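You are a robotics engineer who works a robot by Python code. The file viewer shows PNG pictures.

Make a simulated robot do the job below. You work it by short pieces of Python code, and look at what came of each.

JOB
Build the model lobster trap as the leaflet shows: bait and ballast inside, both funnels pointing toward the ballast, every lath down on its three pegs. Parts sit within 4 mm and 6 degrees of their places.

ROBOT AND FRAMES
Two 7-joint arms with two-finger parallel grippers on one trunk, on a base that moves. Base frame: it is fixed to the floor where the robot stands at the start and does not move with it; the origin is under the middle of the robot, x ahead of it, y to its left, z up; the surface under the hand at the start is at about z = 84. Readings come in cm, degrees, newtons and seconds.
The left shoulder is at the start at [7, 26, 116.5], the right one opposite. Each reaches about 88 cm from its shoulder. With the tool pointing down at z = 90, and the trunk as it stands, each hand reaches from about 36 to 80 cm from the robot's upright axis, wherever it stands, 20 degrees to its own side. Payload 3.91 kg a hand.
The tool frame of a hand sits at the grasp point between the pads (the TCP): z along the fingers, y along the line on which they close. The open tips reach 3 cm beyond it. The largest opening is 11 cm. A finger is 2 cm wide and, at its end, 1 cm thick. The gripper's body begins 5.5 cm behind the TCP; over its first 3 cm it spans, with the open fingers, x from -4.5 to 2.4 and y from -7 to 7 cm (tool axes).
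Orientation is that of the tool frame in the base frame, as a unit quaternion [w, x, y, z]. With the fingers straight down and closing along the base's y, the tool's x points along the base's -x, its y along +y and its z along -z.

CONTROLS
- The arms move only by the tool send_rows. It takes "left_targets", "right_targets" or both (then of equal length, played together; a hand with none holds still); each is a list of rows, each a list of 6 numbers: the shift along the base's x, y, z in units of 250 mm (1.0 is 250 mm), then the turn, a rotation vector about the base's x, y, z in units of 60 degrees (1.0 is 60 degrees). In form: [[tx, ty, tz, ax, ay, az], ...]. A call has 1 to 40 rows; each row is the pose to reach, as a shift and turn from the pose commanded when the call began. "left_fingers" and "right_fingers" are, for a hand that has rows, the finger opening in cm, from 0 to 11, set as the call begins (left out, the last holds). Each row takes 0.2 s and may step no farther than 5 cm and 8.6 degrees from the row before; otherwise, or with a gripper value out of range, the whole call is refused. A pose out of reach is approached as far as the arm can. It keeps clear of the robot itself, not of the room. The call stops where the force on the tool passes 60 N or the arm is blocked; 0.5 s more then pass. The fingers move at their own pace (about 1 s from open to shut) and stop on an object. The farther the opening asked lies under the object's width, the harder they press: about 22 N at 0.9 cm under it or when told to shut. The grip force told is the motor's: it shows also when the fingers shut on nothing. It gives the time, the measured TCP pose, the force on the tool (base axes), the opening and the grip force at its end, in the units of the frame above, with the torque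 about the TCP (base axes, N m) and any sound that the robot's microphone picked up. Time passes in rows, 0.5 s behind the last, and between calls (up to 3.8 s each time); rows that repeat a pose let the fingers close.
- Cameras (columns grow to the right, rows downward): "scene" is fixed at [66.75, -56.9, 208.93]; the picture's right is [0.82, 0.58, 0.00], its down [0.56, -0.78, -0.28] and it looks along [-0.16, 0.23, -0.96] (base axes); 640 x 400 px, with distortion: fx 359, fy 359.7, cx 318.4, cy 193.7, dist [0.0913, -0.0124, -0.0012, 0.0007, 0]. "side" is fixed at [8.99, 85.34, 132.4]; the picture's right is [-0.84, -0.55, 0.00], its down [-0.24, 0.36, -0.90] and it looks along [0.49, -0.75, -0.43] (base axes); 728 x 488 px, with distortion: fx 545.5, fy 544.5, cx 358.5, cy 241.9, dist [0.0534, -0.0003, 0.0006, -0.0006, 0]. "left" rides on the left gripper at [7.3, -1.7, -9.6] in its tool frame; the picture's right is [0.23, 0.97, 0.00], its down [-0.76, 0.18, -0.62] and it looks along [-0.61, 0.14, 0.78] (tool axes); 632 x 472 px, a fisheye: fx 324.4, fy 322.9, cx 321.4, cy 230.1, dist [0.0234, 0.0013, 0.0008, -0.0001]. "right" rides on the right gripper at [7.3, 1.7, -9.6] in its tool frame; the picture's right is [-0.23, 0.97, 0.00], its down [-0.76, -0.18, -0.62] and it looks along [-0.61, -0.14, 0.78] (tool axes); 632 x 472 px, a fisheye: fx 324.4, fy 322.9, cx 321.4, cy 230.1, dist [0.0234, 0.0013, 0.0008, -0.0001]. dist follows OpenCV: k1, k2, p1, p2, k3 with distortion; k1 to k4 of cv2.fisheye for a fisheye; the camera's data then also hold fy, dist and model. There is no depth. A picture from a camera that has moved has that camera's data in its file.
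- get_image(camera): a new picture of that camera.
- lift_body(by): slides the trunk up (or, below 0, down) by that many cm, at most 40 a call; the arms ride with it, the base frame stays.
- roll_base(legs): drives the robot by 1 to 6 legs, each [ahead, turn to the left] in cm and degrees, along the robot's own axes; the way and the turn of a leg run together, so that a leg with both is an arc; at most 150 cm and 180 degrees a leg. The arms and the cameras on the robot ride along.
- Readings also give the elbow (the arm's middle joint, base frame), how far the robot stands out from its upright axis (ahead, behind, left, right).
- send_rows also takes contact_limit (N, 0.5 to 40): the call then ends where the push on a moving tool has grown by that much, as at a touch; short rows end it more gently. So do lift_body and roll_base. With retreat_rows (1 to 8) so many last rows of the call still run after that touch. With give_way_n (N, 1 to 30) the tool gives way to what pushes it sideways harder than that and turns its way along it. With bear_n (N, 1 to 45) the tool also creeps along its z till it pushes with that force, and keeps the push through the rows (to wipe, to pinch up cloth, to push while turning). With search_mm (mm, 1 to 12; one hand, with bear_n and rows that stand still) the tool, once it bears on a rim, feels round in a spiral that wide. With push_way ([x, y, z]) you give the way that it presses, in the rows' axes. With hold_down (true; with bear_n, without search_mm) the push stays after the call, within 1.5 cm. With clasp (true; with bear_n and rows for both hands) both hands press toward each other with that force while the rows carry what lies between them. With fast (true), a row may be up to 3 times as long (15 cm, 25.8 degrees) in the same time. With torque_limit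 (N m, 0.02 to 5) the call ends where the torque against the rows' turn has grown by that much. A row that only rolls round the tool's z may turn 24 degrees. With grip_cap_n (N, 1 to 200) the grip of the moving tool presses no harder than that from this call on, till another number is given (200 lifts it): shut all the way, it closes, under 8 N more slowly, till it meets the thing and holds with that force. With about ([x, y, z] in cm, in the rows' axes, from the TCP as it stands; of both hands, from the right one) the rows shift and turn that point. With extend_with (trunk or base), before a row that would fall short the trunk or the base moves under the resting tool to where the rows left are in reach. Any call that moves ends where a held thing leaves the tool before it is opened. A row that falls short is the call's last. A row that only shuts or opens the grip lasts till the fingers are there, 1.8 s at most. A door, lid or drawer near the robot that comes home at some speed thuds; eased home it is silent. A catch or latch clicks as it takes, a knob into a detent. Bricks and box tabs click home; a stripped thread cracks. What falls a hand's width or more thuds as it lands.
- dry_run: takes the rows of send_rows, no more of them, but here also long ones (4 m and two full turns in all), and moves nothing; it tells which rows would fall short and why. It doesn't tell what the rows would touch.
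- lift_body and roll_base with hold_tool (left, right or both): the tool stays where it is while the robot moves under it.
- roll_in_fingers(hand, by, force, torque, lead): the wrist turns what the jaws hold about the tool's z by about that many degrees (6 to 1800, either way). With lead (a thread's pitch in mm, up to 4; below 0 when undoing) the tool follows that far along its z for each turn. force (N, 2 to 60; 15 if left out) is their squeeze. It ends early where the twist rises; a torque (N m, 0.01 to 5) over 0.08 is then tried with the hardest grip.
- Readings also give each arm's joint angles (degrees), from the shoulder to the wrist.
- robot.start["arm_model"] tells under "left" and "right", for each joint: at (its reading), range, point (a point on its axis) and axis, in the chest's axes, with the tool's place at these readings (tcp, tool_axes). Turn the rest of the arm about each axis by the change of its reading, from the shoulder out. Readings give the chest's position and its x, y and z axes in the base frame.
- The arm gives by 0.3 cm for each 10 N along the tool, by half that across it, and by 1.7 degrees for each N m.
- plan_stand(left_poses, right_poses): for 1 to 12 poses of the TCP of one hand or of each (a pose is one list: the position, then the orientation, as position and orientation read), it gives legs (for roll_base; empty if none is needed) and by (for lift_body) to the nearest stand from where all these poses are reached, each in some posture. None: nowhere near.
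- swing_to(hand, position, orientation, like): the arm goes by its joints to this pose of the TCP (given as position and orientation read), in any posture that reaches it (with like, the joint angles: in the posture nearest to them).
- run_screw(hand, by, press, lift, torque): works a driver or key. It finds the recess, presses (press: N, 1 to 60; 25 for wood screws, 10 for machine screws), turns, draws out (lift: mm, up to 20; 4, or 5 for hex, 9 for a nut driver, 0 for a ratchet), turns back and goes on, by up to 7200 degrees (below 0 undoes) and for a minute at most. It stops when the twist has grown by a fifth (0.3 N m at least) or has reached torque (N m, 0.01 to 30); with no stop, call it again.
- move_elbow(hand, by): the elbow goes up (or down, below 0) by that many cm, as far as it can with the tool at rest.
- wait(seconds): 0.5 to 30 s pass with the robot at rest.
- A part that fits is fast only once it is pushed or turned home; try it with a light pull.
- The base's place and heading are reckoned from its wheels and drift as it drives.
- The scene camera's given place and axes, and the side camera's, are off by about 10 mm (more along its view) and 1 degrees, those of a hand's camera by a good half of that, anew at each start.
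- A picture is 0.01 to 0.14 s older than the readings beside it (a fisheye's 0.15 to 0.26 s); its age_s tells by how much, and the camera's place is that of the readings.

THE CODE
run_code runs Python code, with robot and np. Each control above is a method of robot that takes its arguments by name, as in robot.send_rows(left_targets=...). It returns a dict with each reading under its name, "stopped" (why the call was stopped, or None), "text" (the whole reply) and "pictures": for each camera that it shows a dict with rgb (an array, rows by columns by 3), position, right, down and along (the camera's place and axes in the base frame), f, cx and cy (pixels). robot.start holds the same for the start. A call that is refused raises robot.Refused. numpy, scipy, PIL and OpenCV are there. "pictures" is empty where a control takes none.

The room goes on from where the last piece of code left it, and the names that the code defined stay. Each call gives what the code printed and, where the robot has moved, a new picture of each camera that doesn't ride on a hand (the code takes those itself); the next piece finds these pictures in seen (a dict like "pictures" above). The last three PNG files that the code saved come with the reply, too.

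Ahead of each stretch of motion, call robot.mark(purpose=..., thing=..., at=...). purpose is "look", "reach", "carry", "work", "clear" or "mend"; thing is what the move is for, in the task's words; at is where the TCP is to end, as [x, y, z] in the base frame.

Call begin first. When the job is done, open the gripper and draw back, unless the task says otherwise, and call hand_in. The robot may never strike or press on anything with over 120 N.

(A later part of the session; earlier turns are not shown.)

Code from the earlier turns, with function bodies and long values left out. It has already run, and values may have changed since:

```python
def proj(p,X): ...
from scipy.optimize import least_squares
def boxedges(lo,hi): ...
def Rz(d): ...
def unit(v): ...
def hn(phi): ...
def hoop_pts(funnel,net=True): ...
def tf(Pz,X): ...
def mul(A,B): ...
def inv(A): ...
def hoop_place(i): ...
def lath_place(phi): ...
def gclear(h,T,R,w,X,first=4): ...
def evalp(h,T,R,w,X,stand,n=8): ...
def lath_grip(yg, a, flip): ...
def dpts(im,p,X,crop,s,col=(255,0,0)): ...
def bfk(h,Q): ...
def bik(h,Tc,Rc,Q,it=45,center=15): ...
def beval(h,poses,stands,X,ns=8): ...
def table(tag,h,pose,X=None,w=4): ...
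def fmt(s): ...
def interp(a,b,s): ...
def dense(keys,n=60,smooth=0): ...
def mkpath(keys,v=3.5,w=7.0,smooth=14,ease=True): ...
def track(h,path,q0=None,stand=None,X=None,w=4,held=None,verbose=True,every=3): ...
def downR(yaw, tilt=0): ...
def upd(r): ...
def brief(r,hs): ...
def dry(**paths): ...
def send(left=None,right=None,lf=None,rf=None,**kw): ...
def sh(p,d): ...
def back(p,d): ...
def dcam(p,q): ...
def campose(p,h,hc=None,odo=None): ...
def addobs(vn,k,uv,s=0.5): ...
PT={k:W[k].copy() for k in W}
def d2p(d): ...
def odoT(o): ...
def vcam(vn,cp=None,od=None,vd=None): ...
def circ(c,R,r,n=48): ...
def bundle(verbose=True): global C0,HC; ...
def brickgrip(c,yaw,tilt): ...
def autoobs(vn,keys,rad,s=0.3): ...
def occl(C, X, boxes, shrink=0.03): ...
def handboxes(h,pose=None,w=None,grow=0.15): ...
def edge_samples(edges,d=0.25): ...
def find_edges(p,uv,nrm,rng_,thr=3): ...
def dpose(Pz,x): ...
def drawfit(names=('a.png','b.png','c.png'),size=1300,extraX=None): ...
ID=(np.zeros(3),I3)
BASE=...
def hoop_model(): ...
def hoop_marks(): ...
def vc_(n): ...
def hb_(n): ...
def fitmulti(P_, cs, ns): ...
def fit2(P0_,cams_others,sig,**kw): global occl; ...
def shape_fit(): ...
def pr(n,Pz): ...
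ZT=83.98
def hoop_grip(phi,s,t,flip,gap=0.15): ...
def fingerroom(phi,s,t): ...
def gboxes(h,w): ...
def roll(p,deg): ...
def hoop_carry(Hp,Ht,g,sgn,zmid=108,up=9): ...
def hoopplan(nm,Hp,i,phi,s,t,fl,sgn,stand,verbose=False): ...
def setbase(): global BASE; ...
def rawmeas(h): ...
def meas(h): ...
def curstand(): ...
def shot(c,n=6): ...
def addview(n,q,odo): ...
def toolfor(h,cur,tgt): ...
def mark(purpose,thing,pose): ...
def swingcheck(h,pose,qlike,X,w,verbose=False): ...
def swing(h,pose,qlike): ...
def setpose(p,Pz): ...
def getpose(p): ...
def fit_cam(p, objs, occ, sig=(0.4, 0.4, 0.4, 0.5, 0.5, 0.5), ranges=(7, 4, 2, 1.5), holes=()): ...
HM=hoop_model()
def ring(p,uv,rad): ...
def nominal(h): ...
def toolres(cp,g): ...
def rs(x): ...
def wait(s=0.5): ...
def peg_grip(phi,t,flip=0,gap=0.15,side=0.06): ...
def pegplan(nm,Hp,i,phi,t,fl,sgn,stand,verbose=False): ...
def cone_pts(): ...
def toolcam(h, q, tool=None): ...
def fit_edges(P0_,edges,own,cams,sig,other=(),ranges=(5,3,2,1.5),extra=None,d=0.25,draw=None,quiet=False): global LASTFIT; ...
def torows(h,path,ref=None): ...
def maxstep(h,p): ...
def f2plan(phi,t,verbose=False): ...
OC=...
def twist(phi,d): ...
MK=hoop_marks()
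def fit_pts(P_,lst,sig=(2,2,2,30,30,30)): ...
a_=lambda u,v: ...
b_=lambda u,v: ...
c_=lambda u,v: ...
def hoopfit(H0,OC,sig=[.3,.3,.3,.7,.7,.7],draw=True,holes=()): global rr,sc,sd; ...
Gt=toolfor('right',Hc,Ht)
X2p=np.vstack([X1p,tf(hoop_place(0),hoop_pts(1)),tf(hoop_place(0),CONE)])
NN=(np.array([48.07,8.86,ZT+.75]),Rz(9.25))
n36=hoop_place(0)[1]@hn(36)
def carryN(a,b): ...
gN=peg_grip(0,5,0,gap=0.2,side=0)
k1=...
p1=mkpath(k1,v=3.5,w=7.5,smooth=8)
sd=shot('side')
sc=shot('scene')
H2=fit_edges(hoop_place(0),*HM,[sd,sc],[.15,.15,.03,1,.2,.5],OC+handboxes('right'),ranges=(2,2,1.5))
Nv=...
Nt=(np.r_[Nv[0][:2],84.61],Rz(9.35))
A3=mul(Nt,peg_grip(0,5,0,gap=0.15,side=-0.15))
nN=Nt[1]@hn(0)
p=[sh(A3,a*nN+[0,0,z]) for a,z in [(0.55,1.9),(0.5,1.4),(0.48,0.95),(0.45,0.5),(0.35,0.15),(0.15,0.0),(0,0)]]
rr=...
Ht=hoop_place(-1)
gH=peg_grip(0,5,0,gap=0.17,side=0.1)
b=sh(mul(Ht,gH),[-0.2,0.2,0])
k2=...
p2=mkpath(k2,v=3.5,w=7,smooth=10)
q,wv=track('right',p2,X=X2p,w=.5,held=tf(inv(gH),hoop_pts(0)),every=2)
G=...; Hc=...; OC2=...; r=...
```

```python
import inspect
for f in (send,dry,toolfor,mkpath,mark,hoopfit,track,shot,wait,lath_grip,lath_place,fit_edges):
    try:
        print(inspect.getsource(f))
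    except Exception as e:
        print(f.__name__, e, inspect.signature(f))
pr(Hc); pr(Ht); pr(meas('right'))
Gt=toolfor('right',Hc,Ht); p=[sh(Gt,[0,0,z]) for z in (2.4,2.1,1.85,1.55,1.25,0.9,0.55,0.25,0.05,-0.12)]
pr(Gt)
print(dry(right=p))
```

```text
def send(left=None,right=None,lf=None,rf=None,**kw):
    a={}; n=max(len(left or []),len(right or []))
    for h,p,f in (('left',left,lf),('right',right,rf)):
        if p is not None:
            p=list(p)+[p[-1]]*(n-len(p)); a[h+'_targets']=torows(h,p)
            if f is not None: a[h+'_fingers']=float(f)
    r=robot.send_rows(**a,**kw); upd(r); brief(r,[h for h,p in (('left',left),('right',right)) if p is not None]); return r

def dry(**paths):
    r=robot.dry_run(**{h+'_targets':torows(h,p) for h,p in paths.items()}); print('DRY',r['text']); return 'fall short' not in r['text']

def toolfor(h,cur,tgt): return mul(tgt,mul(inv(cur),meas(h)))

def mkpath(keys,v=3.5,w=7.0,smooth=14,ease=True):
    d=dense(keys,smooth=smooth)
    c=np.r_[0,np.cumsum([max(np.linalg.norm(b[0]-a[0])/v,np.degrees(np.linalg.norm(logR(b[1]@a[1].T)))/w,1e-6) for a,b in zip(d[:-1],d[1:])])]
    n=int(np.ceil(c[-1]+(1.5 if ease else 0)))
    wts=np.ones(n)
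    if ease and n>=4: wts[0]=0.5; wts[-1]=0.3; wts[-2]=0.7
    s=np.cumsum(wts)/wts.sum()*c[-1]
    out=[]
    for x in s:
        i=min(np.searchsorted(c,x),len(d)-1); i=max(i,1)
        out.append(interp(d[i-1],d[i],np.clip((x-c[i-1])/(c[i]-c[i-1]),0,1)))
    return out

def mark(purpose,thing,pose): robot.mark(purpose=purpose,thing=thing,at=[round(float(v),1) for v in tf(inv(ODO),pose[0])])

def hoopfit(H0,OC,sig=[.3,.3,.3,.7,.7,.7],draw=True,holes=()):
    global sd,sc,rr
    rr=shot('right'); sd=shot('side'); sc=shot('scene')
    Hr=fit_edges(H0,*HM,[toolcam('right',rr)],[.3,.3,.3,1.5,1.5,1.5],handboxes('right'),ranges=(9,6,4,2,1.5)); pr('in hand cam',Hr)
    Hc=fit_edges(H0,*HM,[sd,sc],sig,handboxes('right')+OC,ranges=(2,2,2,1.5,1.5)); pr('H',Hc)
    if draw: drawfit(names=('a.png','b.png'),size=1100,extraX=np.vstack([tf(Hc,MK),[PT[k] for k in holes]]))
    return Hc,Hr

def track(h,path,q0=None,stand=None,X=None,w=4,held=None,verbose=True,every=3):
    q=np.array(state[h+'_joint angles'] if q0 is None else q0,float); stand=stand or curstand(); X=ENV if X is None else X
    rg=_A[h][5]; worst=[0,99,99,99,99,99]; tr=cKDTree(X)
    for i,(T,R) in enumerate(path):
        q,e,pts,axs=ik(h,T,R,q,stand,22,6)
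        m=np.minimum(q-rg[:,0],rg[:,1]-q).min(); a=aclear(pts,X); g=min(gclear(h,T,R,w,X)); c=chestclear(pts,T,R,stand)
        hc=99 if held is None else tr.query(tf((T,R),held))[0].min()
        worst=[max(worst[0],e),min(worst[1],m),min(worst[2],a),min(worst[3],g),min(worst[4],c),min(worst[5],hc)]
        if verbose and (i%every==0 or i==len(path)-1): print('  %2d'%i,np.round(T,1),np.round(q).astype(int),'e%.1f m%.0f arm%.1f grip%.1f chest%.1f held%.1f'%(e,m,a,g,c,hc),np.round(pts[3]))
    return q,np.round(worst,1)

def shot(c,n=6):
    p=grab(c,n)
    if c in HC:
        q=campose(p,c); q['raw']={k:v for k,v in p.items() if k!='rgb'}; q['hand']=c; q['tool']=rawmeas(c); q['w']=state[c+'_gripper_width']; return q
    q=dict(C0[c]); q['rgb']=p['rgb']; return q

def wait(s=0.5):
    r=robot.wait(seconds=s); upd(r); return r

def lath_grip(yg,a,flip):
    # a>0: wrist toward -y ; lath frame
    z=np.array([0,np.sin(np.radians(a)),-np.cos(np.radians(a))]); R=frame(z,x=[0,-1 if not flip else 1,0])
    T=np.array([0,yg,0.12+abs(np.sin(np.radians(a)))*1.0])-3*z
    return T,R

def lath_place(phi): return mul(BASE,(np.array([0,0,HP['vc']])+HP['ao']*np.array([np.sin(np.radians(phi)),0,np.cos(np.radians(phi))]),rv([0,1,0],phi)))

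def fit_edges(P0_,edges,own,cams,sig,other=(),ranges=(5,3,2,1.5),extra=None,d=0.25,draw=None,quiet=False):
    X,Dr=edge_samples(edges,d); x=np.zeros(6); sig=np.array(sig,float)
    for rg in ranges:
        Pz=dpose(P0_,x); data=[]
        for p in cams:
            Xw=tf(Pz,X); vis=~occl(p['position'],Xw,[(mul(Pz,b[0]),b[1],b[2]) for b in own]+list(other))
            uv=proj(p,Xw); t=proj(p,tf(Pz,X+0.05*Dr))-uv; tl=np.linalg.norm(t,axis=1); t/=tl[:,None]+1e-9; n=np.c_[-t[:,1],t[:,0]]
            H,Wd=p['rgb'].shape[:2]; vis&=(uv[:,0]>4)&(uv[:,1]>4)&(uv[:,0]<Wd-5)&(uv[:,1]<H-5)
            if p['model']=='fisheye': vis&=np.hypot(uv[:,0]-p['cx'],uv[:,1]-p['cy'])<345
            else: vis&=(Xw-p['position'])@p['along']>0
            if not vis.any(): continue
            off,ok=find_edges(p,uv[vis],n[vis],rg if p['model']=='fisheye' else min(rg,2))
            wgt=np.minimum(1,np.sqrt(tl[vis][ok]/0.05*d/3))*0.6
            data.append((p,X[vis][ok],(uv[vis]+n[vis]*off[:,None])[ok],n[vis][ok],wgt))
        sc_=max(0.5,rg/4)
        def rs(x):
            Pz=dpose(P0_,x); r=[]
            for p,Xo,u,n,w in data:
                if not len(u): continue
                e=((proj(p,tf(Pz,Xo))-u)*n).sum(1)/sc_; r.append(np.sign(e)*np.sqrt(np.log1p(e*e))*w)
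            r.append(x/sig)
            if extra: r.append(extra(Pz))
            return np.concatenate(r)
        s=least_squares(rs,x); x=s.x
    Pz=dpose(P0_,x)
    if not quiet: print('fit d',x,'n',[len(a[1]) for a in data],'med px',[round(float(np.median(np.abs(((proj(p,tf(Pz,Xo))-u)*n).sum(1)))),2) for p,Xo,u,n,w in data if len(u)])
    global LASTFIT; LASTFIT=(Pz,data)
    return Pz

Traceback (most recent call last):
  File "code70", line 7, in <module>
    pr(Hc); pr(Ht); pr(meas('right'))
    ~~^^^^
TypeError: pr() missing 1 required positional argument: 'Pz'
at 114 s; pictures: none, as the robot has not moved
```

```python
pr('Hc',Hc); pr('Ht',Ht); pr('tool',meas('right'))
Gt=toolfor('right',Hc,Ht); p=[sh(Gt,[0,0,z]) for z in (2.4,2.1,1.85,1.55,1.25,0.9,0.55,0.25,0.05,-0.12)]
pr('Gt',Gt)
print(dry(right=p))
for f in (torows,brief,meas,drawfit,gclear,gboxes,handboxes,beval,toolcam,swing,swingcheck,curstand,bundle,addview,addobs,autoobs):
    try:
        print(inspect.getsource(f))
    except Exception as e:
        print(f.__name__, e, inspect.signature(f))
```

```text
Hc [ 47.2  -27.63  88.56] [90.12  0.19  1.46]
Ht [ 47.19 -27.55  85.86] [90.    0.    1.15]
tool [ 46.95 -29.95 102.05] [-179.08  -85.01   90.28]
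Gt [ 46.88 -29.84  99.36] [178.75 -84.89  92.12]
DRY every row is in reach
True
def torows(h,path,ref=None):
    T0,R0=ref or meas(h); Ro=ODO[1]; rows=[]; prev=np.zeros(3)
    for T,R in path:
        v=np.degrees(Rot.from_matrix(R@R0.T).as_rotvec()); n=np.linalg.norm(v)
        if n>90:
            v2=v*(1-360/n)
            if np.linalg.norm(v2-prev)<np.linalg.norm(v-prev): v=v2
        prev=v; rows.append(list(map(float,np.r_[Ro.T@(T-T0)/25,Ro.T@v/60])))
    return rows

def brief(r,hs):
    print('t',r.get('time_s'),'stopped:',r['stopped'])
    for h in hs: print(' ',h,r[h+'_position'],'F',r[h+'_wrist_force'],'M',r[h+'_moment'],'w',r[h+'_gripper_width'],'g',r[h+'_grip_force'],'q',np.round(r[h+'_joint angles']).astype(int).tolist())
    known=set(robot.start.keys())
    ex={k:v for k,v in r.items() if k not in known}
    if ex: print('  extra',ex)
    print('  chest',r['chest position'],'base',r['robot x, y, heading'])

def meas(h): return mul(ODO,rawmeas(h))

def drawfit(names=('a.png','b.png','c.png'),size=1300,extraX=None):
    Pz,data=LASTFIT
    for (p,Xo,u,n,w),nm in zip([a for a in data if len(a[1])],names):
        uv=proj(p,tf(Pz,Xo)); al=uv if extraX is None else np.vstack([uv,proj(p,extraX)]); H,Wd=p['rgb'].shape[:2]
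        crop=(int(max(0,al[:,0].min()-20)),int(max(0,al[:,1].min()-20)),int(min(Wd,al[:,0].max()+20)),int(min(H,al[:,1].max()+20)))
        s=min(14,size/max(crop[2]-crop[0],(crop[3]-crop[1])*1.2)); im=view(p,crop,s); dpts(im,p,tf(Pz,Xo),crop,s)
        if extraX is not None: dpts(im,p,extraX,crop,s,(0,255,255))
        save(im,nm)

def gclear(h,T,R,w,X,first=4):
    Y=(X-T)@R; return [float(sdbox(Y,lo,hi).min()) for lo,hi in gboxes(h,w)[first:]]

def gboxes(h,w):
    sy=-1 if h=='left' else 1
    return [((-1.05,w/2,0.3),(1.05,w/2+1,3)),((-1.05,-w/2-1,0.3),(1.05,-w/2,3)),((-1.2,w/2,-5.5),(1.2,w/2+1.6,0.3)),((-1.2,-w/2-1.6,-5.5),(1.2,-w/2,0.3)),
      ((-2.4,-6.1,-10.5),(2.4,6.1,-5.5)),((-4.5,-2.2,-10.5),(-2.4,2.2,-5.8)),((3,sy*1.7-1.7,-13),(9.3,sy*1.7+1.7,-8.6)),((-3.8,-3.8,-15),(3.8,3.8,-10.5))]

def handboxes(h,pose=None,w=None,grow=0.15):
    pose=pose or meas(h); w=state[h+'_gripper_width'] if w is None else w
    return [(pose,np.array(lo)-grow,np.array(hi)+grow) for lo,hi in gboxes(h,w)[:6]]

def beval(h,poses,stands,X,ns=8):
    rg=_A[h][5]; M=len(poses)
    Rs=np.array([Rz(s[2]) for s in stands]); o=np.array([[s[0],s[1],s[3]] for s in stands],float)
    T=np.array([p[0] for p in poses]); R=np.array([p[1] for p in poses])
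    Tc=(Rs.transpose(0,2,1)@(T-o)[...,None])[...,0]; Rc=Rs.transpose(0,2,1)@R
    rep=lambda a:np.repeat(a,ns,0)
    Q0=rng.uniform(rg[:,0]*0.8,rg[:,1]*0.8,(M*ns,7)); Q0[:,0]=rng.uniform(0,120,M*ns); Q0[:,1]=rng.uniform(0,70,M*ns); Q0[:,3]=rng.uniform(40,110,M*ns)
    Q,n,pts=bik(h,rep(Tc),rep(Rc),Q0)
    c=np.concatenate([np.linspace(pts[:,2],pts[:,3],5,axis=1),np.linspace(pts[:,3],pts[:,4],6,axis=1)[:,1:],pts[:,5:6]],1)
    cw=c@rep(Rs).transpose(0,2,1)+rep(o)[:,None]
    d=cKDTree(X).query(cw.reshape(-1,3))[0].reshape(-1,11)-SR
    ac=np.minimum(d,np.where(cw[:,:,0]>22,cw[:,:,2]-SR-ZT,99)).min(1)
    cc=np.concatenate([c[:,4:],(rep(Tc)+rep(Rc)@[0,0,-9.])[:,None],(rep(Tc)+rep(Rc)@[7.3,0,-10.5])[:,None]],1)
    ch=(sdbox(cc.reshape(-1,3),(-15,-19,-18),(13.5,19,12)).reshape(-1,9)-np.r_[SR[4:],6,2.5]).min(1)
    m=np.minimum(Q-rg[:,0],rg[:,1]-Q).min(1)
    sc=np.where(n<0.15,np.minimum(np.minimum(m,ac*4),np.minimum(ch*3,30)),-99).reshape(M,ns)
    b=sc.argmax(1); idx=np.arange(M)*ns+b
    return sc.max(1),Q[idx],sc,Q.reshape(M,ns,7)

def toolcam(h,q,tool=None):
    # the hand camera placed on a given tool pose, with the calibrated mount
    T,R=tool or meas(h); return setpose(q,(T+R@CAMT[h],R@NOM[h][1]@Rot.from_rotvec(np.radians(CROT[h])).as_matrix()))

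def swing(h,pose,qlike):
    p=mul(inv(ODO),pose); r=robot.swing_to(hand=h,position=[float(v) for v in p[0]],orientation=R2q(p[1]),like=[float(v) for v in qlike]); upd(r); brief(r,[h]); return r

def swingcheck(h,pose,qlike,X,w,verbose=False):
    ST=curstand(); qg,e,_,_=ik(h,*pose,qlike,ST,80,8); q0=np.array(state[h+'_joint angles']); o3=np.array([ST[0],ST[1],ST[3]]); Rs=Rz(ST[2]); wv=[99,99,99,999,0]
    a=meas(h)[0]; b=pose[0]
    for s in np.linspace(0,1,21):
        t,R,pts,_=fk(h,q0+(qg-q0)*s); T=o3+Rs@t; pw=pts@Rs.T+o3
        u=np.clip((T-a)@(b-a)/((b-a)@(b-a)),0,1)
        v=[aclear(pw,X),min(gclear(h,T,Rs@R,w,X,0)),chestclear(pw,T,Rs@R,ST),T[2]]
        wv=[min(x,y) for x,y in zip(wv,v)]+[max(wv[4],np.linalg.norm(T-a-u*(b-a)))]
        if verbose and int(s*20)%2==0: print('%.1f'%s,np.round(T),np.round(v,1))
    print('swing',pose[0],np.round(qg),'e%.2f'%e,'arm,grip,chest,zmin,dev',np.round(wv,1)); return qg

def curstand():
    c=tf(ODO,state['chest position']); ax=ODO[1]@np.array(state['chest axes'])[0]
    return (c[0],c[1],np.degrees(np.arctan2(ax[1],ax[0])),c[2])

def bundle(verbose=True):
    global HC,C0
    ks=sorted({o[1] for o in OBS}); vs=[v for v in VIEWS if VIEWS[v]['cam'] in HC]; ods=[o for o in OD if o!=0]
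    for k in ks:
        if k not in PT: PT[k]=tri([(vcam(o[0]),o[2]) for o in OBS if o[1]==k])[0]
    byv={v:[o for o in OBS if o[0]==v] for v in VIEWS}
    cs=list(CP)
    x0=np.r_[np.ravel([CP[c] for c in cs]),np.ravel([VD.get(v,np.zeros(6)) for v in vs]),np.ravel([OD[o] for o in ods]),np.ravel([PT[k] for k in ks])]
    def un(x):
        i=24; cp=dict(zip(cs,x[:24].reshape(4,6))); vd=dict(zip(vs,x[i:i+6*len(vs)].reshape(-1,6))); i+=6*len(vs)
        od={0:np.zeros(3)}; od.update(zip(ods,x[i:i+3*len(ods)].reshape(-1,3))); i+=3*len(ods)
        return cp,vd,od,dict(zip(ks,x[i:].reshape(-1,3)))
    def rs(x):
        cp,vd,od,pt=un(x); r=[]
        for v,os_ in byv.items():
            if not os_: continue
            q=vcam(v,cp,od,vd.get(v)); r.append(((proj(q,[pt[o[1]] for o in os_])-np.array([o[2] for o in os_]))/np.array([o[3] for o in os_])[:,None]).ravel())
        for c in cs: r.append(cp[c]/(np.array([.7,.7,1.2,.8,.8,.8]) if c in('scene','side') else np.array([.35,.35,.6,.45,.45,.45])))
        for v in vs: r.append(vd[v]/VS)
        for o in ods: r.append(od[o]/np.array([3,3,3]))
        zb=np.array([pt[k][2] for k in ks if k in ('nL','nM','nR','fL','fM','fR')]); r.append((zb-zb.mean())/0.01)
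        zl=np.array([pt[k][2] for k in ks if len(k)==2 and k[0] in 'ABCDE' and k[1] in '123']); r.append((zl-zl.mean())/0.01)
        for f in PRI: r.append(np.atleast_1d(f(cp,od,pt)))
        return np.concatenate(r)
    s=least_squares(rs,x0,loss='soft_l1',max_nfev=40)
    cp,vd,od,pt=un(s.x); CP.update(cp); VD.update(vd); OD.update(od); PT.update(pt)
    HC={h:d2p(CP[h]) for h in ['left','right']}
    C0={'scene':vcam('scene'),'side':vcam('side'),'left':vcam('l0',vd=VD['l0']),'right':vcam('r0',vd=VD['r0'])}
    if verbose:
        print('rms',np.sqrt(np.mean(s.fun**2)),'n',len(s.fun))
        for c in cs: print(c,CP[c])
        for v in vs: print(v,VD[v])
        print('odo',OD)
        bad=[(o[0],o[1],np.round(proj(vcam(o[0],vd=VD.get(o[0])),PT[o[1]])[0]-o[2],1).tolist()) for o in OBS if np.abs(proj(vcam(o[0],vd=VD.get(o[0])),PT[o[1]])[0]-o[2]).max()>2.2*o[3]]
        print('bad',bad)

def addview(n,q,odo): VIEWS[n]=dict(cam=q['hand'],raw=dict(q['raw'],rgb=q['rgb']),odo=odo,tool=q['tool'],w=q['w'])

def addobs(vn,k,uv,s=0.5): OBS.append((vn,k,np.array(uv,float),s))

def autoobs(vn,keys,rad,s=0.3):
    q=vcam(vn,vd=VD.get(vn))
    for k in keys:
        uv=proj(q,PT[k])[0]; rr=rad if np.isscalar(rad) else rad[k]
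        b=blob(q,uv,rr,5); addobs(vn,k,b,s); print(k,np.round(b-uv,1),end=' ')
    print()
at 114 s; pictures: scene, side
```

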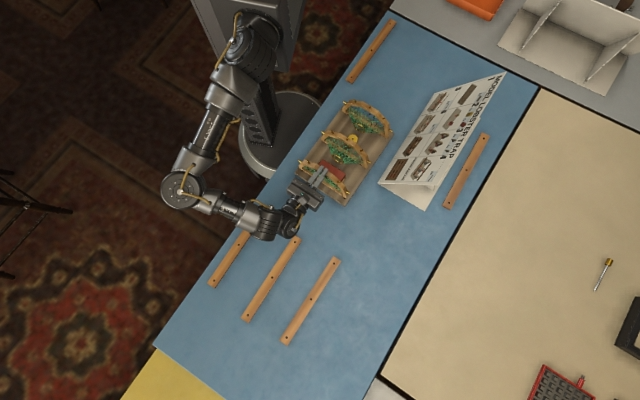

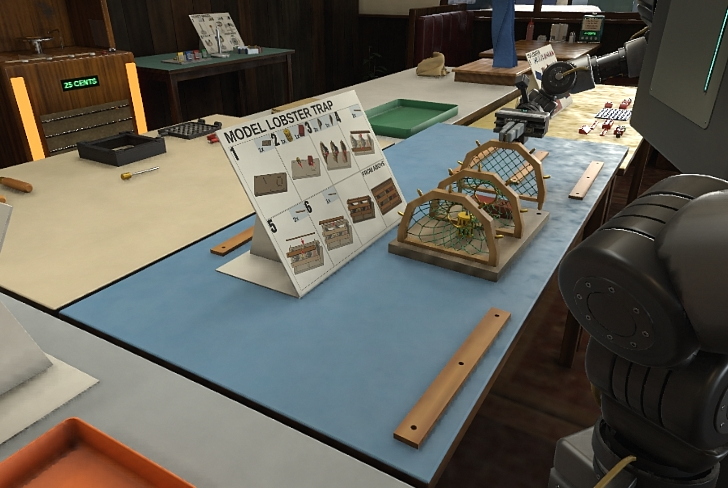

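```python
mark('carry','flat hoop',p[-1])
r=send(right=p,contact_limit=6)
Hc,Hr=hoopfit(Ht,OC2,holes=('nR','fR'))
pr('Ht',Ht)
```

```text
t 116.3 stopped: None
  right [46.73, -30.31, 99.25] F [-0.1, -0.6, 3.5] M [-0.01, 0.01, 0.04] w 0.47 g 21.8 q [142, 125, -147, 98, -69, 56, -167]
  extra {"right joints allow a turn about the tool's z of": [340.0, 0.0]}
  chest [2.87, -0.08, 128.8] base [2.45, 0.08, 22.9]
fit d [-0.25  0.05 -0.33  0.4  -0.25  0.27] n [151] med px [0.57]
in hand cam [ 46.93 -27.23  85.91] [90.4  -0.27  0.9 ]
fit d [ 0.   -0.01  0.02 -0.28  0.17 -0.06] n [339, 465] med px [0.18, 0.27]
H [ 47.19 -27.57  85.85] [89.72  0.06  1.32]
Ht [ 47.19 -27.55  85.86] [90.    0.    1.15]
at 116 s; pictures: scene, side, a.png, b.png
```

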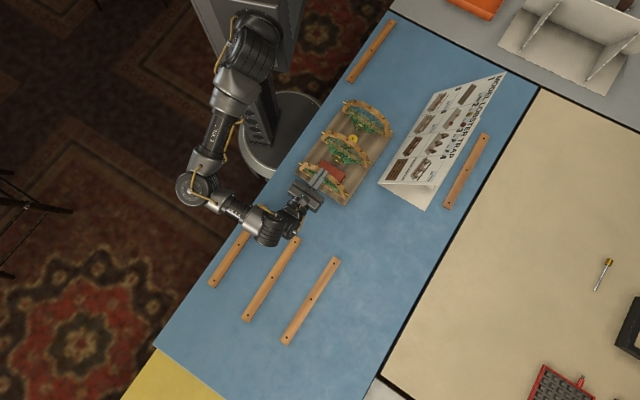

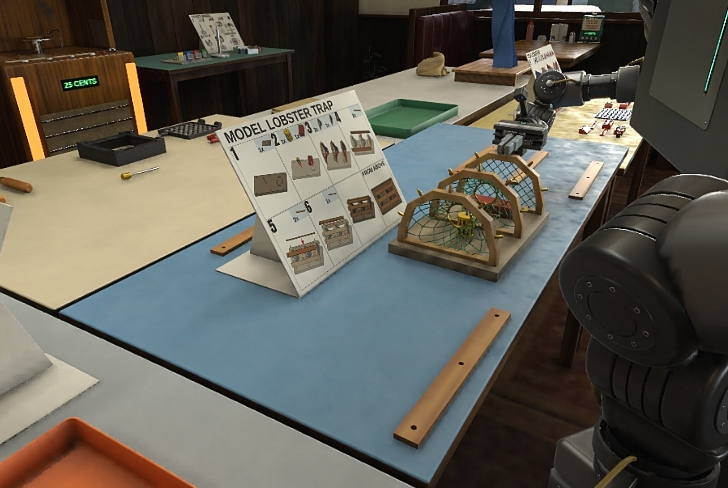

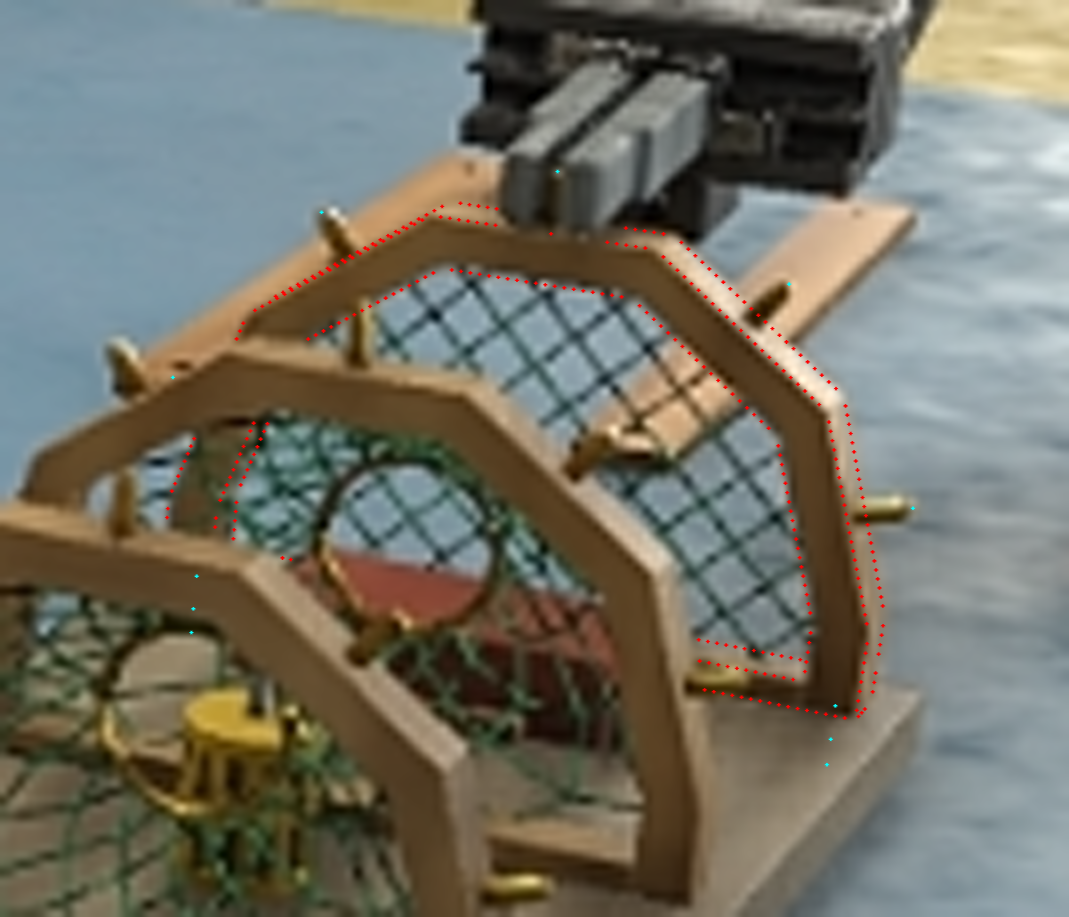

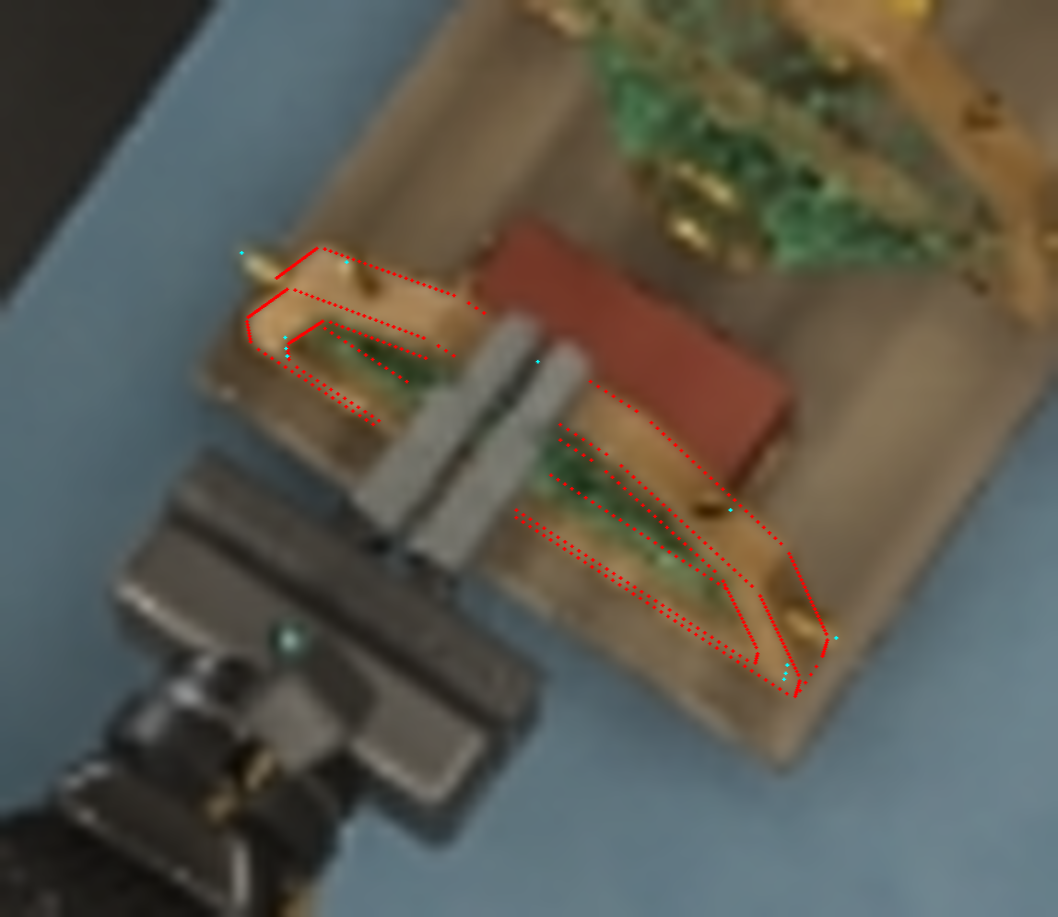

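```python
sd=shot('side',12); sc=shot('scene',12)
def lp0(k):
    a,b=PT[k+'1'],PT[k+'3']; y=unit(a-b); c=(PT[k+'1']+PT[k+'2']+PT[k+'3'])/3; c[2]=ZT
    return (c,np.c_[np.cross(y,[0,0,1]),y,[0,0,1]])
LP={k:lp0(k) for k in 'ABCDE'}
def lmodel(L=32,W=3.2,T=0.7):
    lo=(-W/2,-L/2,0); hi=(W/2,L/2,T); return boxedges(lo,hi),[(ID,np.array(lo),np.array(hi))]
LM=lmodel()
for k in 'DCBE':
    Pz=fit_edges(LP[k],*LM,[sd,sc] if k=='D' else [sc],[.3,.3,.05,.05,.05,.7],[],ranges=(2,2,1.5)); pr(k,Pz); pr('  holes',LP[k])
    if k=='D': drawfit(names=('a.png','b.png'),size=1100,extraX=np.array([PT['D1'],PT['D2'],PT['D3']]))
# dims from D
def rsd(x,data,P):
    r=[]
    for p,Xo,u,n,w in data:
        Y=Xo*[x[0]/3.2,x[1]/32,x[2]/0.7]; r.append(((proj(p,tf(dpose(P,np.r_[x[3],x[4],0,0,0,x[5]]),Y))-u)*n).sum(1)*w)
    return np.concatenate(r)
Pz=fit_edges(LP['D'],*LM,[sd,sc],[.3,.3,.05,.05,.05,.7],[],ranges=(2,2,2))
print(least_squares(rsd,[3.2,32,.7,0,0,0],args=(LASTFIT[1],Pz),loss='soft_l1',f_scale=0.2).x)
```

```text
fit d [ 0.02 -0.02 -0.03  0.01  0.   -0.02] n [409, 414] med px [0.07, 0.23]
D [31.1  27.67 83.95] [0.01 0.   1.12]
  holes [31.08 27.69 83.98] [0.   0.   1.13]
fit d [ 0.04  0.04 -0.    0.    0.    0.04] n [530] med px [0.09]
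C [ 66.7  -62.18  83.98] [0.   0.   1.59]
  holes [ 66.66 -62.22  83.98] [-0.    0.    1.55]
fit d [-0.07  0.03 -0.    0.    0.   -0.11] n [403] med px [0.15]
B [ 51.88 -64.09  83.98] [-0.   0.   3.1]
  holes [ 51.94 -64.13  83.98] [-0.    0.    3.21]
fit d [ 0.05 -0.13 -0.    0.   -0.   -0.24] n [414] med px [0.22]
E [86.01  6.2  83.98] [ 0.   -0.    4.45]
  holes [85.95  6.32 83.98] [0.   0.   4.69]
fit d [ 0.03 -0.03 -0.03  0.01  0.    0.02] n [414, 414] med px [0.11, 0.21]
[ 3.19 32.06  0.62  0.05 -0.06  0.11]
at 116 s; pictures: a.png, b.png
```

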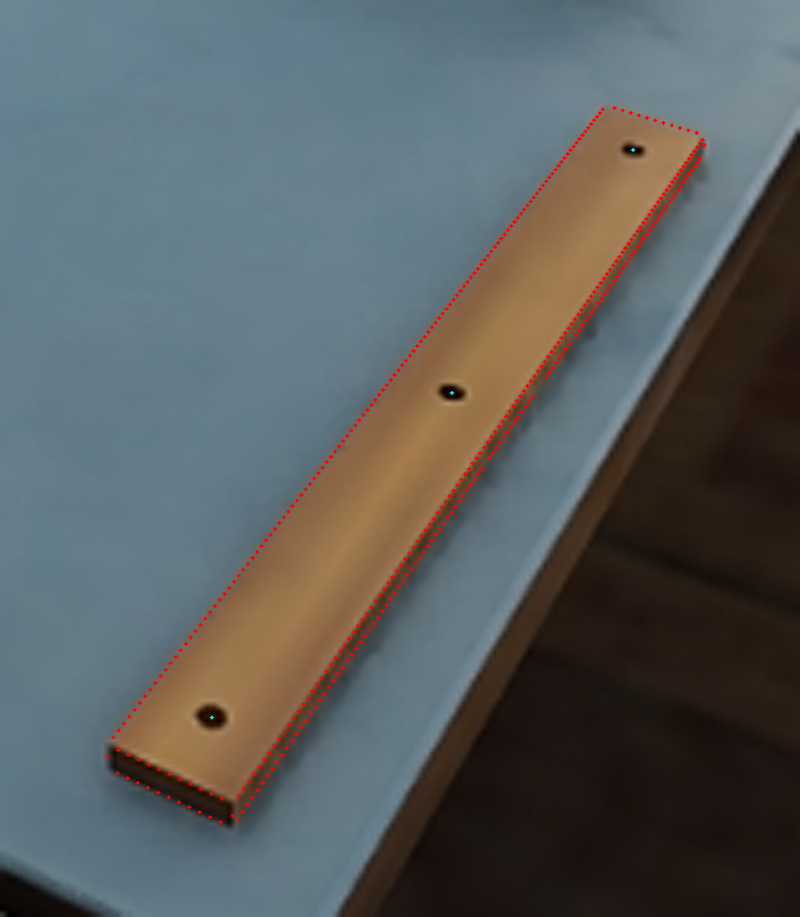

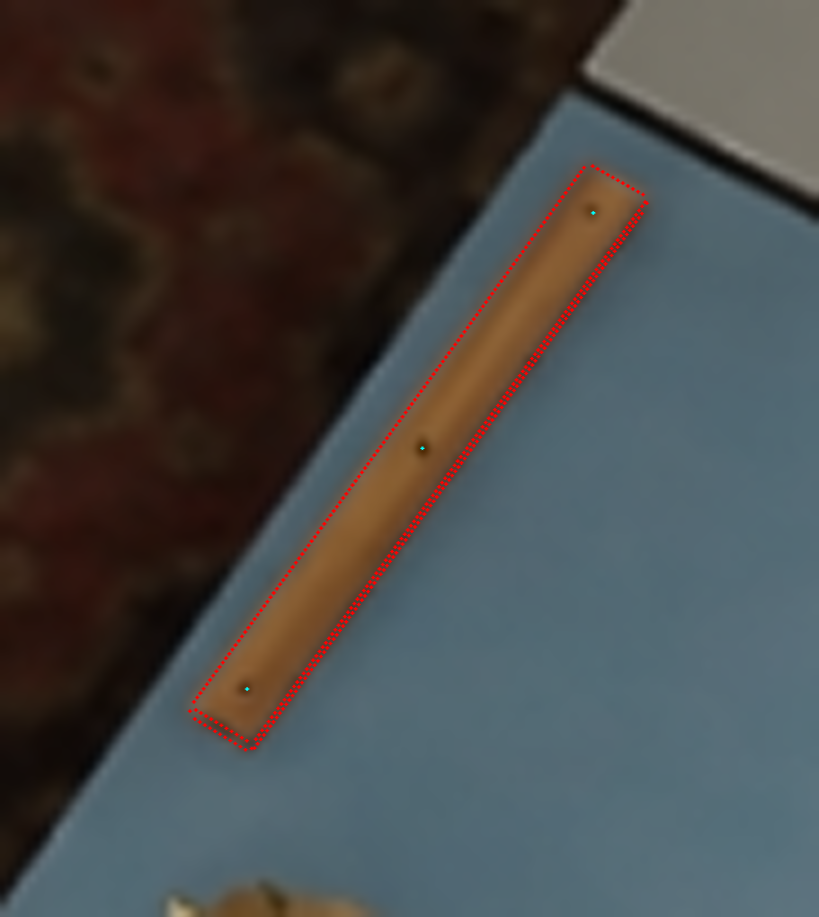

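```python
import time, itertools
LP['D']=(np.array([31.11,27.66,ZT]),Rz(1.15))
LM=lmodel(32,3.2,0.66)
LPTS=np.array([[x,y,z] for x in (-1.6,0,1.6) for y in np.linspace(-16,16,41) for z in (0,0.66)])
X3=np.vstack([X2p,tf(hoop_place(-1),hoop_pts(False))])
print(X3.shape, X3.min(0),X3.max(0))
def gtab(h,P,w):
    c=np.array([[x,y,z] for lo,hi in gboxes(h,w)[2:] for x in (lo[0],hi[0]) for y in (lo[1],hi[1]) for z in (lo[2],hi[2])]); return tf(P,c)[:,2].min()-ZT
for name,h,Lp in (('near72','left',lath_place(-72)),('far72','right',lath_place(72)),('E','left',LP['E'])):
    print(name)
    for a in ((-15,-25,-35,-45,-55) if h=='left' else (20,30,40,50,60)):
        print(' a',a,end=': ')
        for yg in ((0,3,6,9) if h=='left' else (0,-2,-4,-6)):
            for fl in ((1,) if h=='left' else (0,)):
                P=mul(Lp,lath_grip(yg,a,fl)); P2=mul(Lp,sh(lath_grip(yg,a,fl),[0,0,2.2]))
                print('yg%d: %.1f/%.1f t%.1f |'%(yg,min(gclear(h,*P,4.2,X3,2)),min(gclear(h,*P2,3.2,X3,2)),gtab(h,P,4.2)),end=' ')
        print()
```

```text
(3890, 3) [ 35.68 -30.23  84.11] [ 81.75  26.55 110.3 ]
near72
 a -15: yg0: 2.7/4.1 t4.0 | yg3: 3.3/5.0 t4.0 | yg6: 3.4/5.5 t4.0 | yg9: 3.4/4.9 t4.0 | 
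 a -25: yg0: 2.8/4.2 t3.7 | yg3: 3.1/5.2 t3.7 | yg6: 3.2/5.2 t3.7 | yg9: 3.1/4.5 t3.7 | 
 a -35: yg0: 2.8/4.2 t3.4 | yg3: 2.9/5.0 t3.4 | yg6: 2.9/5.0 t3.4 | yg9: 2.7/4.1 t3.4 | 
 a -45: yg0: 1.3/3.3 t3.1 | yg3: 2.7/4.7 t3.1 | yg6: 2.7/4.7 t3.1 | yg9: 2.3/3.8 t3.1 | 
 a -55: yg0: -0.0/1.1 t2.7 | yg3: 2.3/3.5 t2.7 | yg6: 2.4/4.4 t2.7 | yg9: 1.9/3.4 t2.7 | 
far72
 a 20: yg0: -1.3/-1.4 t3.9 | yg-2: -0.6/-0.9 t3.9 | yg-4: 0.8/0.3 t3.9 | yg-6: 2.5/2.3 t3.9 | 
 a 30: yg0: -0.4/-0.8 t3.6 | yg-2: 0.7/0.3 t3.6 | yg-4: 2.2/2.0 t3.6 | yg-6: 3.1/4.0 t3.6 | 
 a 40: yg0: 0.6/0.0 t3.3 | yg-2: 1.9/1.7 t3.3 | yg-4: 2.9/3.7 t3.3 | yg-6: 2.8/4.9 t3.3 | 
 a 50: yg0: 0.5/1.3 t2.9 | yg-2: 2.1/3.3 t2.9 | yg-4: 2.6/4.3 t2.9 | yg-6: 2.6/4.6 t2.9 | 
 a 60: yg0: -0.7/0.4 t2.5 | yg-2: 1.0/2.1 t2.5 | yg-4: 2.1/3.8 t2.5 | yg-6: 1.8/3.9 t2.5 | 
E
 a -15: yg0: 2.8/5.0 t2.7 | yg3: 2.7/4.9 t2.7 | yg6: 2.7/4.9 t2.7 | yg9: 2.7/4.9 t2.7 | 
 a -25: yg0: 2.6/4.8 t2.5 | yg3: 2.5/4.7 t2.5 | yg6: 2.5/4.7 t2.5 | yg9: 2.4/4.7 t2.5 | 
 a -35: yg0: 2.4/4.6 t2.2 | yg3: 2.3/4.5 t2.2 | yg6: 2.2/4.4 t2.2 | yg9: 2.2/4.4 t2.2 | 
 a -45: yg0: 2.1/4.3 t1.9 | yg3: 2.1/4.2 t1.9 | yg6: 2.0/4.2 t1.9 | yg9: 1.9/4.1 t1.9 | 
 a -55: yg0: 1.0/2.2 t-0.0 | yg3: 0.9/2.2 t-0.0 | yg6: 0.7/2.1 t-0.0 | yg9: 1.6/3.8 t-0.0 |
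at 116 s; pictures: none, as the robot has not moved
```

```python
t0=time.time()
def scan(h,pose_list,stands,X,ns=6):
    # min over the poses of the best score, per stand
    out=[]
    for P in pose_list:
        s,Q,_,_=beval(h,[P]*len(stands),stands,X,ns); out.append(s)
    return np.min(out,0)
stands=[(x,y,hd,z) for x in (8,14,20) for y in (-20,-8,4) for hd in (-20,0,12,24,40) for z in (118,129,140)]
RES={}
for yg,a in ((-4,30),(-3,40),(-2,50)):
    s=scan('right',[mul(lath_place(72),lath_grip(yg,a,0))],stands,X3); RES['far72',yg,a]=s
    print(yg,a,time.time()-t0)
    for i in np.argsort(-s)[:14]: print('   ',stands[i],round(s[i]),end='')
    print()
```

```text
-4 30 0.9015026092529297
    (14, -20, 40, 129) 30    (20, -20, 24, 129) 30    (20, -20, 40, 129) 30    (20, -20, 40, 140) 30    (20, -20, 24, 118) 30    (14, -20, 12, 129) 30    (20, -20, 12, 118) 30    (14, -20, 40, 140) 29    (20, -8, 40, 140) 29    (20, -20, 24, 140) 29    (14, -20, 40, 118) 28    (14, -20, 24, 118) 28    (14, -20, 24, 129) 28    (8, -20, 24, 129) 28
-3 40 1.6082947254180908
    (8, -20, 12, 118) 30    (8, -20, 24, 140) 30    (8, -20, 40, 129) 30    (8, -20, 40, 140) 30    (8, -20, 40, 118) 30    (8, -20, 24, 118) 30    (8, -20, 24, 129) 30    (8, -8, 12, 118) 30    (8, -8, 24, 129) 30    (8, -8, 40, 140) 30    (14, -20, 24, 118) 30    (14, -20, 12, 118) 30    (14, -20, 40, 129) 30    (14, -20, 40, 140) 30
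-2 50 2.2161946296691895
    (14, -20, 24, 118) 27    (20, -20, 12, 118) 27    (20, -20, 24, 118) 27    (8, -20, 24, 129) 27    (20, -20, 0, 118) 27    (8, -20, 12, 118) 27    (8, -20, 24, 118) 27    (14, -20, 12, 118) 27    (8, -20, 40, 118) 27    (14, -8, 40, 118) 27    (20, -8, 12, 118) 27    (14, -20, 40, 129) 27    (14, -20, 0, 118) 27    (20, -8, 0, 118) 27
at 116 s; pictures: none, as the robot has not moved
```

```python
t0=time.time()
cs=curstand(); print(np.round(cs,1))
def show(h,poses,label,stands,X=None,ns=10):
    s=scan(h,poses,stands,X3 if X is None else X,ns); print(label,np.round(s).astype(int).tolist()); return s
# along the present heading
fw=lambda d,z,dh=0:(cs[0]+d*np.cos(np.radians(cs[2]+dh/2)),cs[1]+d*np.sin(np.radians(cs[2]+dh/2)),cs[2]+dh,z)
S1=[fw(d,z) for d in (0,8,15) for z in (118,129,141)]
print([tuple(np.round(s)) for s in S1][::3])
for a in (0,-15,-25,-35,-45):
    for fl in (1,0):
        g=lath_grip(0 if a>-40 else 2,a,fl)
        show('left',[mul(lath_place(-72),g)],'L near72 a%d f%d'%(a,fl),S1); show('left',[mul(LP['D'],g)],'     D pick      ',S1)
for a in (0,15,30,45):
    for fl in (0,1):
        g=lath_grip(0 if a<40 else -2,a,fl)
        show('right',[mul(lath_place(-72),g)],'R near72 a%d f%d'%(a,fl),S1)
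for yg,a in ((-4,30),(-3,40),(-2,50)):
    g=lath_grip(yg,a,0); show('right',[mul(lath_place(72),g)],'R far72 a%d'%a,S1)
    for k in 'ABC': show('right',[mul(LP[k],g)],'     pick '+k,S1)
print(time.time()-t0)
```

```text
[  2.7  -0.   23.5 128.8]
[(np.float64(3.0), np.float64(-0.0), np.float64(24.0), np.float64(118.0)), (np.float64(10.0), np.float64(3.0), np.float64(24.0), np.float64(118.0)), (np.float64(16.0), np.float64(6.0), np.float64(24.0), np.float64(118.0))]
L near72 a0 f1 [-99, -99, -99, -99, -99, -99, -99, -99, -99]
     D pick       [13, 16, 18, -99, 12, 16, -99, 2, 17]
L near72 a0 f0 [-99, -99, -99, -99, -99, -99, -99, -99, -99]
     D pick       [13, 17, 13, -99, 12, 17, -99, 2, 17]
L near72 a-15 f1 [-99, 8, 9, -13, 9, 9, -16, 10, 8]
     D pick       [14, 22, 24, -99, 12, 25, -99, 2, 25]
L near72 a-15 f0 [-99, 8, 8, -12, 9, 9, -16, 10, 8]
     D pick       [14, 23, 30, -99, 12, 30, -99, 2, 25]
L near72 a-25 f1 [-8, 15, 15, -8, 15, 15, -11, 15, 15]
     D pick       [17, 26, 30, 2, 15, 30, -99, 5, 27]
L near72 a-25 f0 [-8, 14, 15, -9, 14, 15, -12, 15, 15]
     D pick       [17, 29, 22, 2, 15, 24, -99, 5, 24]
L near72 a-35 f1 [-6, 20, 20, -7, 20, 20, -7, 20, 20]
     D pick       [21, 30, 30, 5, 19, 30, -99, 9, 30]
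L near72 a-35 f0 [-6, 20, 19, -7, 20, 20, -7, 20, 20]
     D pick       [21, 30, 19, 5, 19, 3, -99, 9, 15]
L near72 a-45 f1 [4, 27, 26, -5, 27, 27, -5, 27, 27]
     D pick       [27, 30, 30, 12, 27, 30, -99, 16, 30]
L near72 a-45 f0 [4, 24, 25, -5, 25, 26, -5, 27, 26]
     D pick       [27, 22, 15, 12, 23, 12, -99, 16, 7]
R near72 a0 f0 [-99, 7, 25, -99, 9, 18, -99, 4, 11]
R near72 a0 f1 [-99, 7, 25, -99, 9, 16, -99, 4, 10]
R near72 a15 f0 [-99, 6, 27, -99, 8, 20, -99, 7, 13]
R near72 a15 f1 [-99, 6, 27, -99, -99, 19, -99, 7, 2]
R near72 a30 f0 [-99, 7, 30, -99, 10, 23, -99, 14, 17]
R near72 a30 f1 [-99, 7, 30, -99, 10, 8, -99, -99, 16]
R near72 a45 f0 [-99, 13, 28, -99, 15, 27, -99, 17, 21]
R near72 a45 f1 [-99, 13, 29, -99, 15, 24, -99, 12, 19]
R far72 a30 [-99, 5, -99, -99, 2, 2, -99, 13, 7]
     pick A [30, 23, -99, 19, 20, -99, 8, 15, -99]
     pick B [17, -99, -99, 23, -99, -99, 12, -99, -99]
     pick C [-99, -99, -99, -99, -99, -99, -99, -99, -99]
R far72 a40 [5, 10, -99, 16, 16, 15, 10, 18, 20]
     pick A [25, 21, -99, 5, 21, -99, -99, -99, -99]
     pick B [-99, -99, -99, -99, -99, -99, -99, -99, -99]
     pick C [-99, -99, -99, -99, -99, -99, -99, -99, -99]
R far72 a50 [27, 26, 8, 22, 27, 26, 25, 27, 27]
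     pick A [7, 8, -99, 2, -99, -99, -99, -99, -99]
     pick B [-99, -99, -99, -99, -99, -99, -99, -99, -99]
     pick C [-99, -99, -99, -99, -99, -99, -99, -99, -99]
5.296673536300659
at 116 s; pictures: none, as the robot has not moved
```

```python
t0=time.time()
stands=[(x,y,hd,z) for x in (14,18,22) for y in (-16,-8,0,8,16) for hd in (-40,-25,-12,0,12) for z in (112,120,129,140)]
for h,yg,a,fl in [('left',0,0,1),('left',0,-15,1),('left',0,-30,1),('left',0,-45,1),('left',4,-30,1),('left',4,-45,1),('left',8,-30,1),('left',8,-45,1),('right',0,30,0),('right',-4,45,0),('right',-8,45,0),('right',0,0,0)]:
    s=scan(h,[mul(LP['E'],lath_grip(yg,a,fl))],stands,X3,8); RES['E',h,yg,a]=s
    print(h,yg,a,'n>8:',(s>8).sum(),end=' ')
    for i in np.argsort(-s)[:7]: print(' ',stands[i],round(s[i]),end='')
    print()
print(time.time()-t0)
```

```text
left 0 0 n>8: 110   (18, -8, -40, 140) 19  (22, -8, -25, 140) 19  (22, -16, -40, 140) 19  (22, 0, -25, 140) 19  (22, 8, -25, 140) 19  (18, 8, -40, 140) 19  (22, 0, -40, 140) 19
left 0 -15 n>8: 99   (22, 8, -40, 140) 19  (22, 16, -40, 140) 19  (22, 16, -40, 129) 19  (22, -8, -25, 140) 19  (22, 8, -40, 129) 19  (18, 0, -40, 140) 19  (22, 0, -40, 140) 18
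left 0 -30 n>8: 43   (22, 16, -40, 140) 16  (22, 16, -40, 120) 16  (22, 16, -40, 129) 16  (22, 8, -25, 140) 14  (22, 0, -40, 120) 14  (18, 16, -40, 140) 14  (22, 8, -25, 129) 14
left 0 -45 n>8: 40   (22, 16, -40, 120) 20  (22, 16, -40, 129) 19  (22, 16, -40, 112) 18  (22, 16, -25, 120) 18  (22, 16, -25, 129) 17  (18, 16, -40, 120) 17  (22, 16, -25, 112) 17
left 4 -30 n>8: 42   (22, 16, -40, 129) 16  (22, 16, -40, 120) 16  (22, 8, -25, 140) 15  (22, 8, -40, 120) 14  (22, 16, -40, 140) 14  (22, 16, -25, 129) 13  (22, 16, -25, 120) 13
left 4 -45 n>8: 88   (22, 16, -25, 129) 23  (22, 16, -40, 129) 23  (22, 16, -12, 129) 23  (22, 16, -40, 140) 22  (22, 16, -40, 120) 22  (22, 16, -25, 120) 21  (18, 16, -25, 129) 20
left 8 -30 n>8: 66   (22, 16, -40, 140) 19  (22, 16, -40, 129) 18  (22, 16, -25, 140) 17  (22, 16, -25, 129) 17  (22, 16, -40, 120) 16  (18, 16, -40, 129) 15  (22, 8, -40, 140) 15
left 8 -45 n>8: 143   (22, 16, -40, 140) 29  (22, 16, -25, 129) 29  (22, 16, -40, 129) 28  (22, 16, -40, 120) 28  (22, 16, -25, 120) 28  (18, 16, -40, 140) 28  (18, 16, -25, 129) 27
right 0 30 n>8: 1   (22, 16, 12, 129) 9  (22, 8, 12, 129) 8  (22, 16, 12, 140) 7  (22, 16, 12, 120) 7  (22, 8, 12, 140) 4  (22, 0, 12, 120) 2  (22, 8, 12, 112) 1
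right -4 45 n>8: 12   (22, -16, 12, 120) 16  (22, -8, 12, 120) 16  (22, -8, 12, 112) 15  (22, -16, 12, 112) 15  (22, 0, 12, 120) 14  (22, -8, 12, 129) 13  (22, 0, 12, 112) 13
right -8 45 n>8: 35   (22, -16, 12, 120) 24  (22, -8, 12, 129) 23  (22, -8, 12, 120) 23  (22, -16, 12, 112) 22  (22, -8, 12, 112) 22  (22, -16, 12, 129) 21  (22, 0, 12, 120) 21
right 0 0 n>8: 5   (22, 16, 12, 129) 13  (22, 16, 12, 140) 11  (22, 16, 12, 120) 11  (18, 16, 12, 129) 10  (22, 8, 12, 120) 9  (22, 16, 0, 129) 8  (18, 16, 12, 120) 7
21.897031784057617
at 116 s; pictures: none, as the robot has not moved
```

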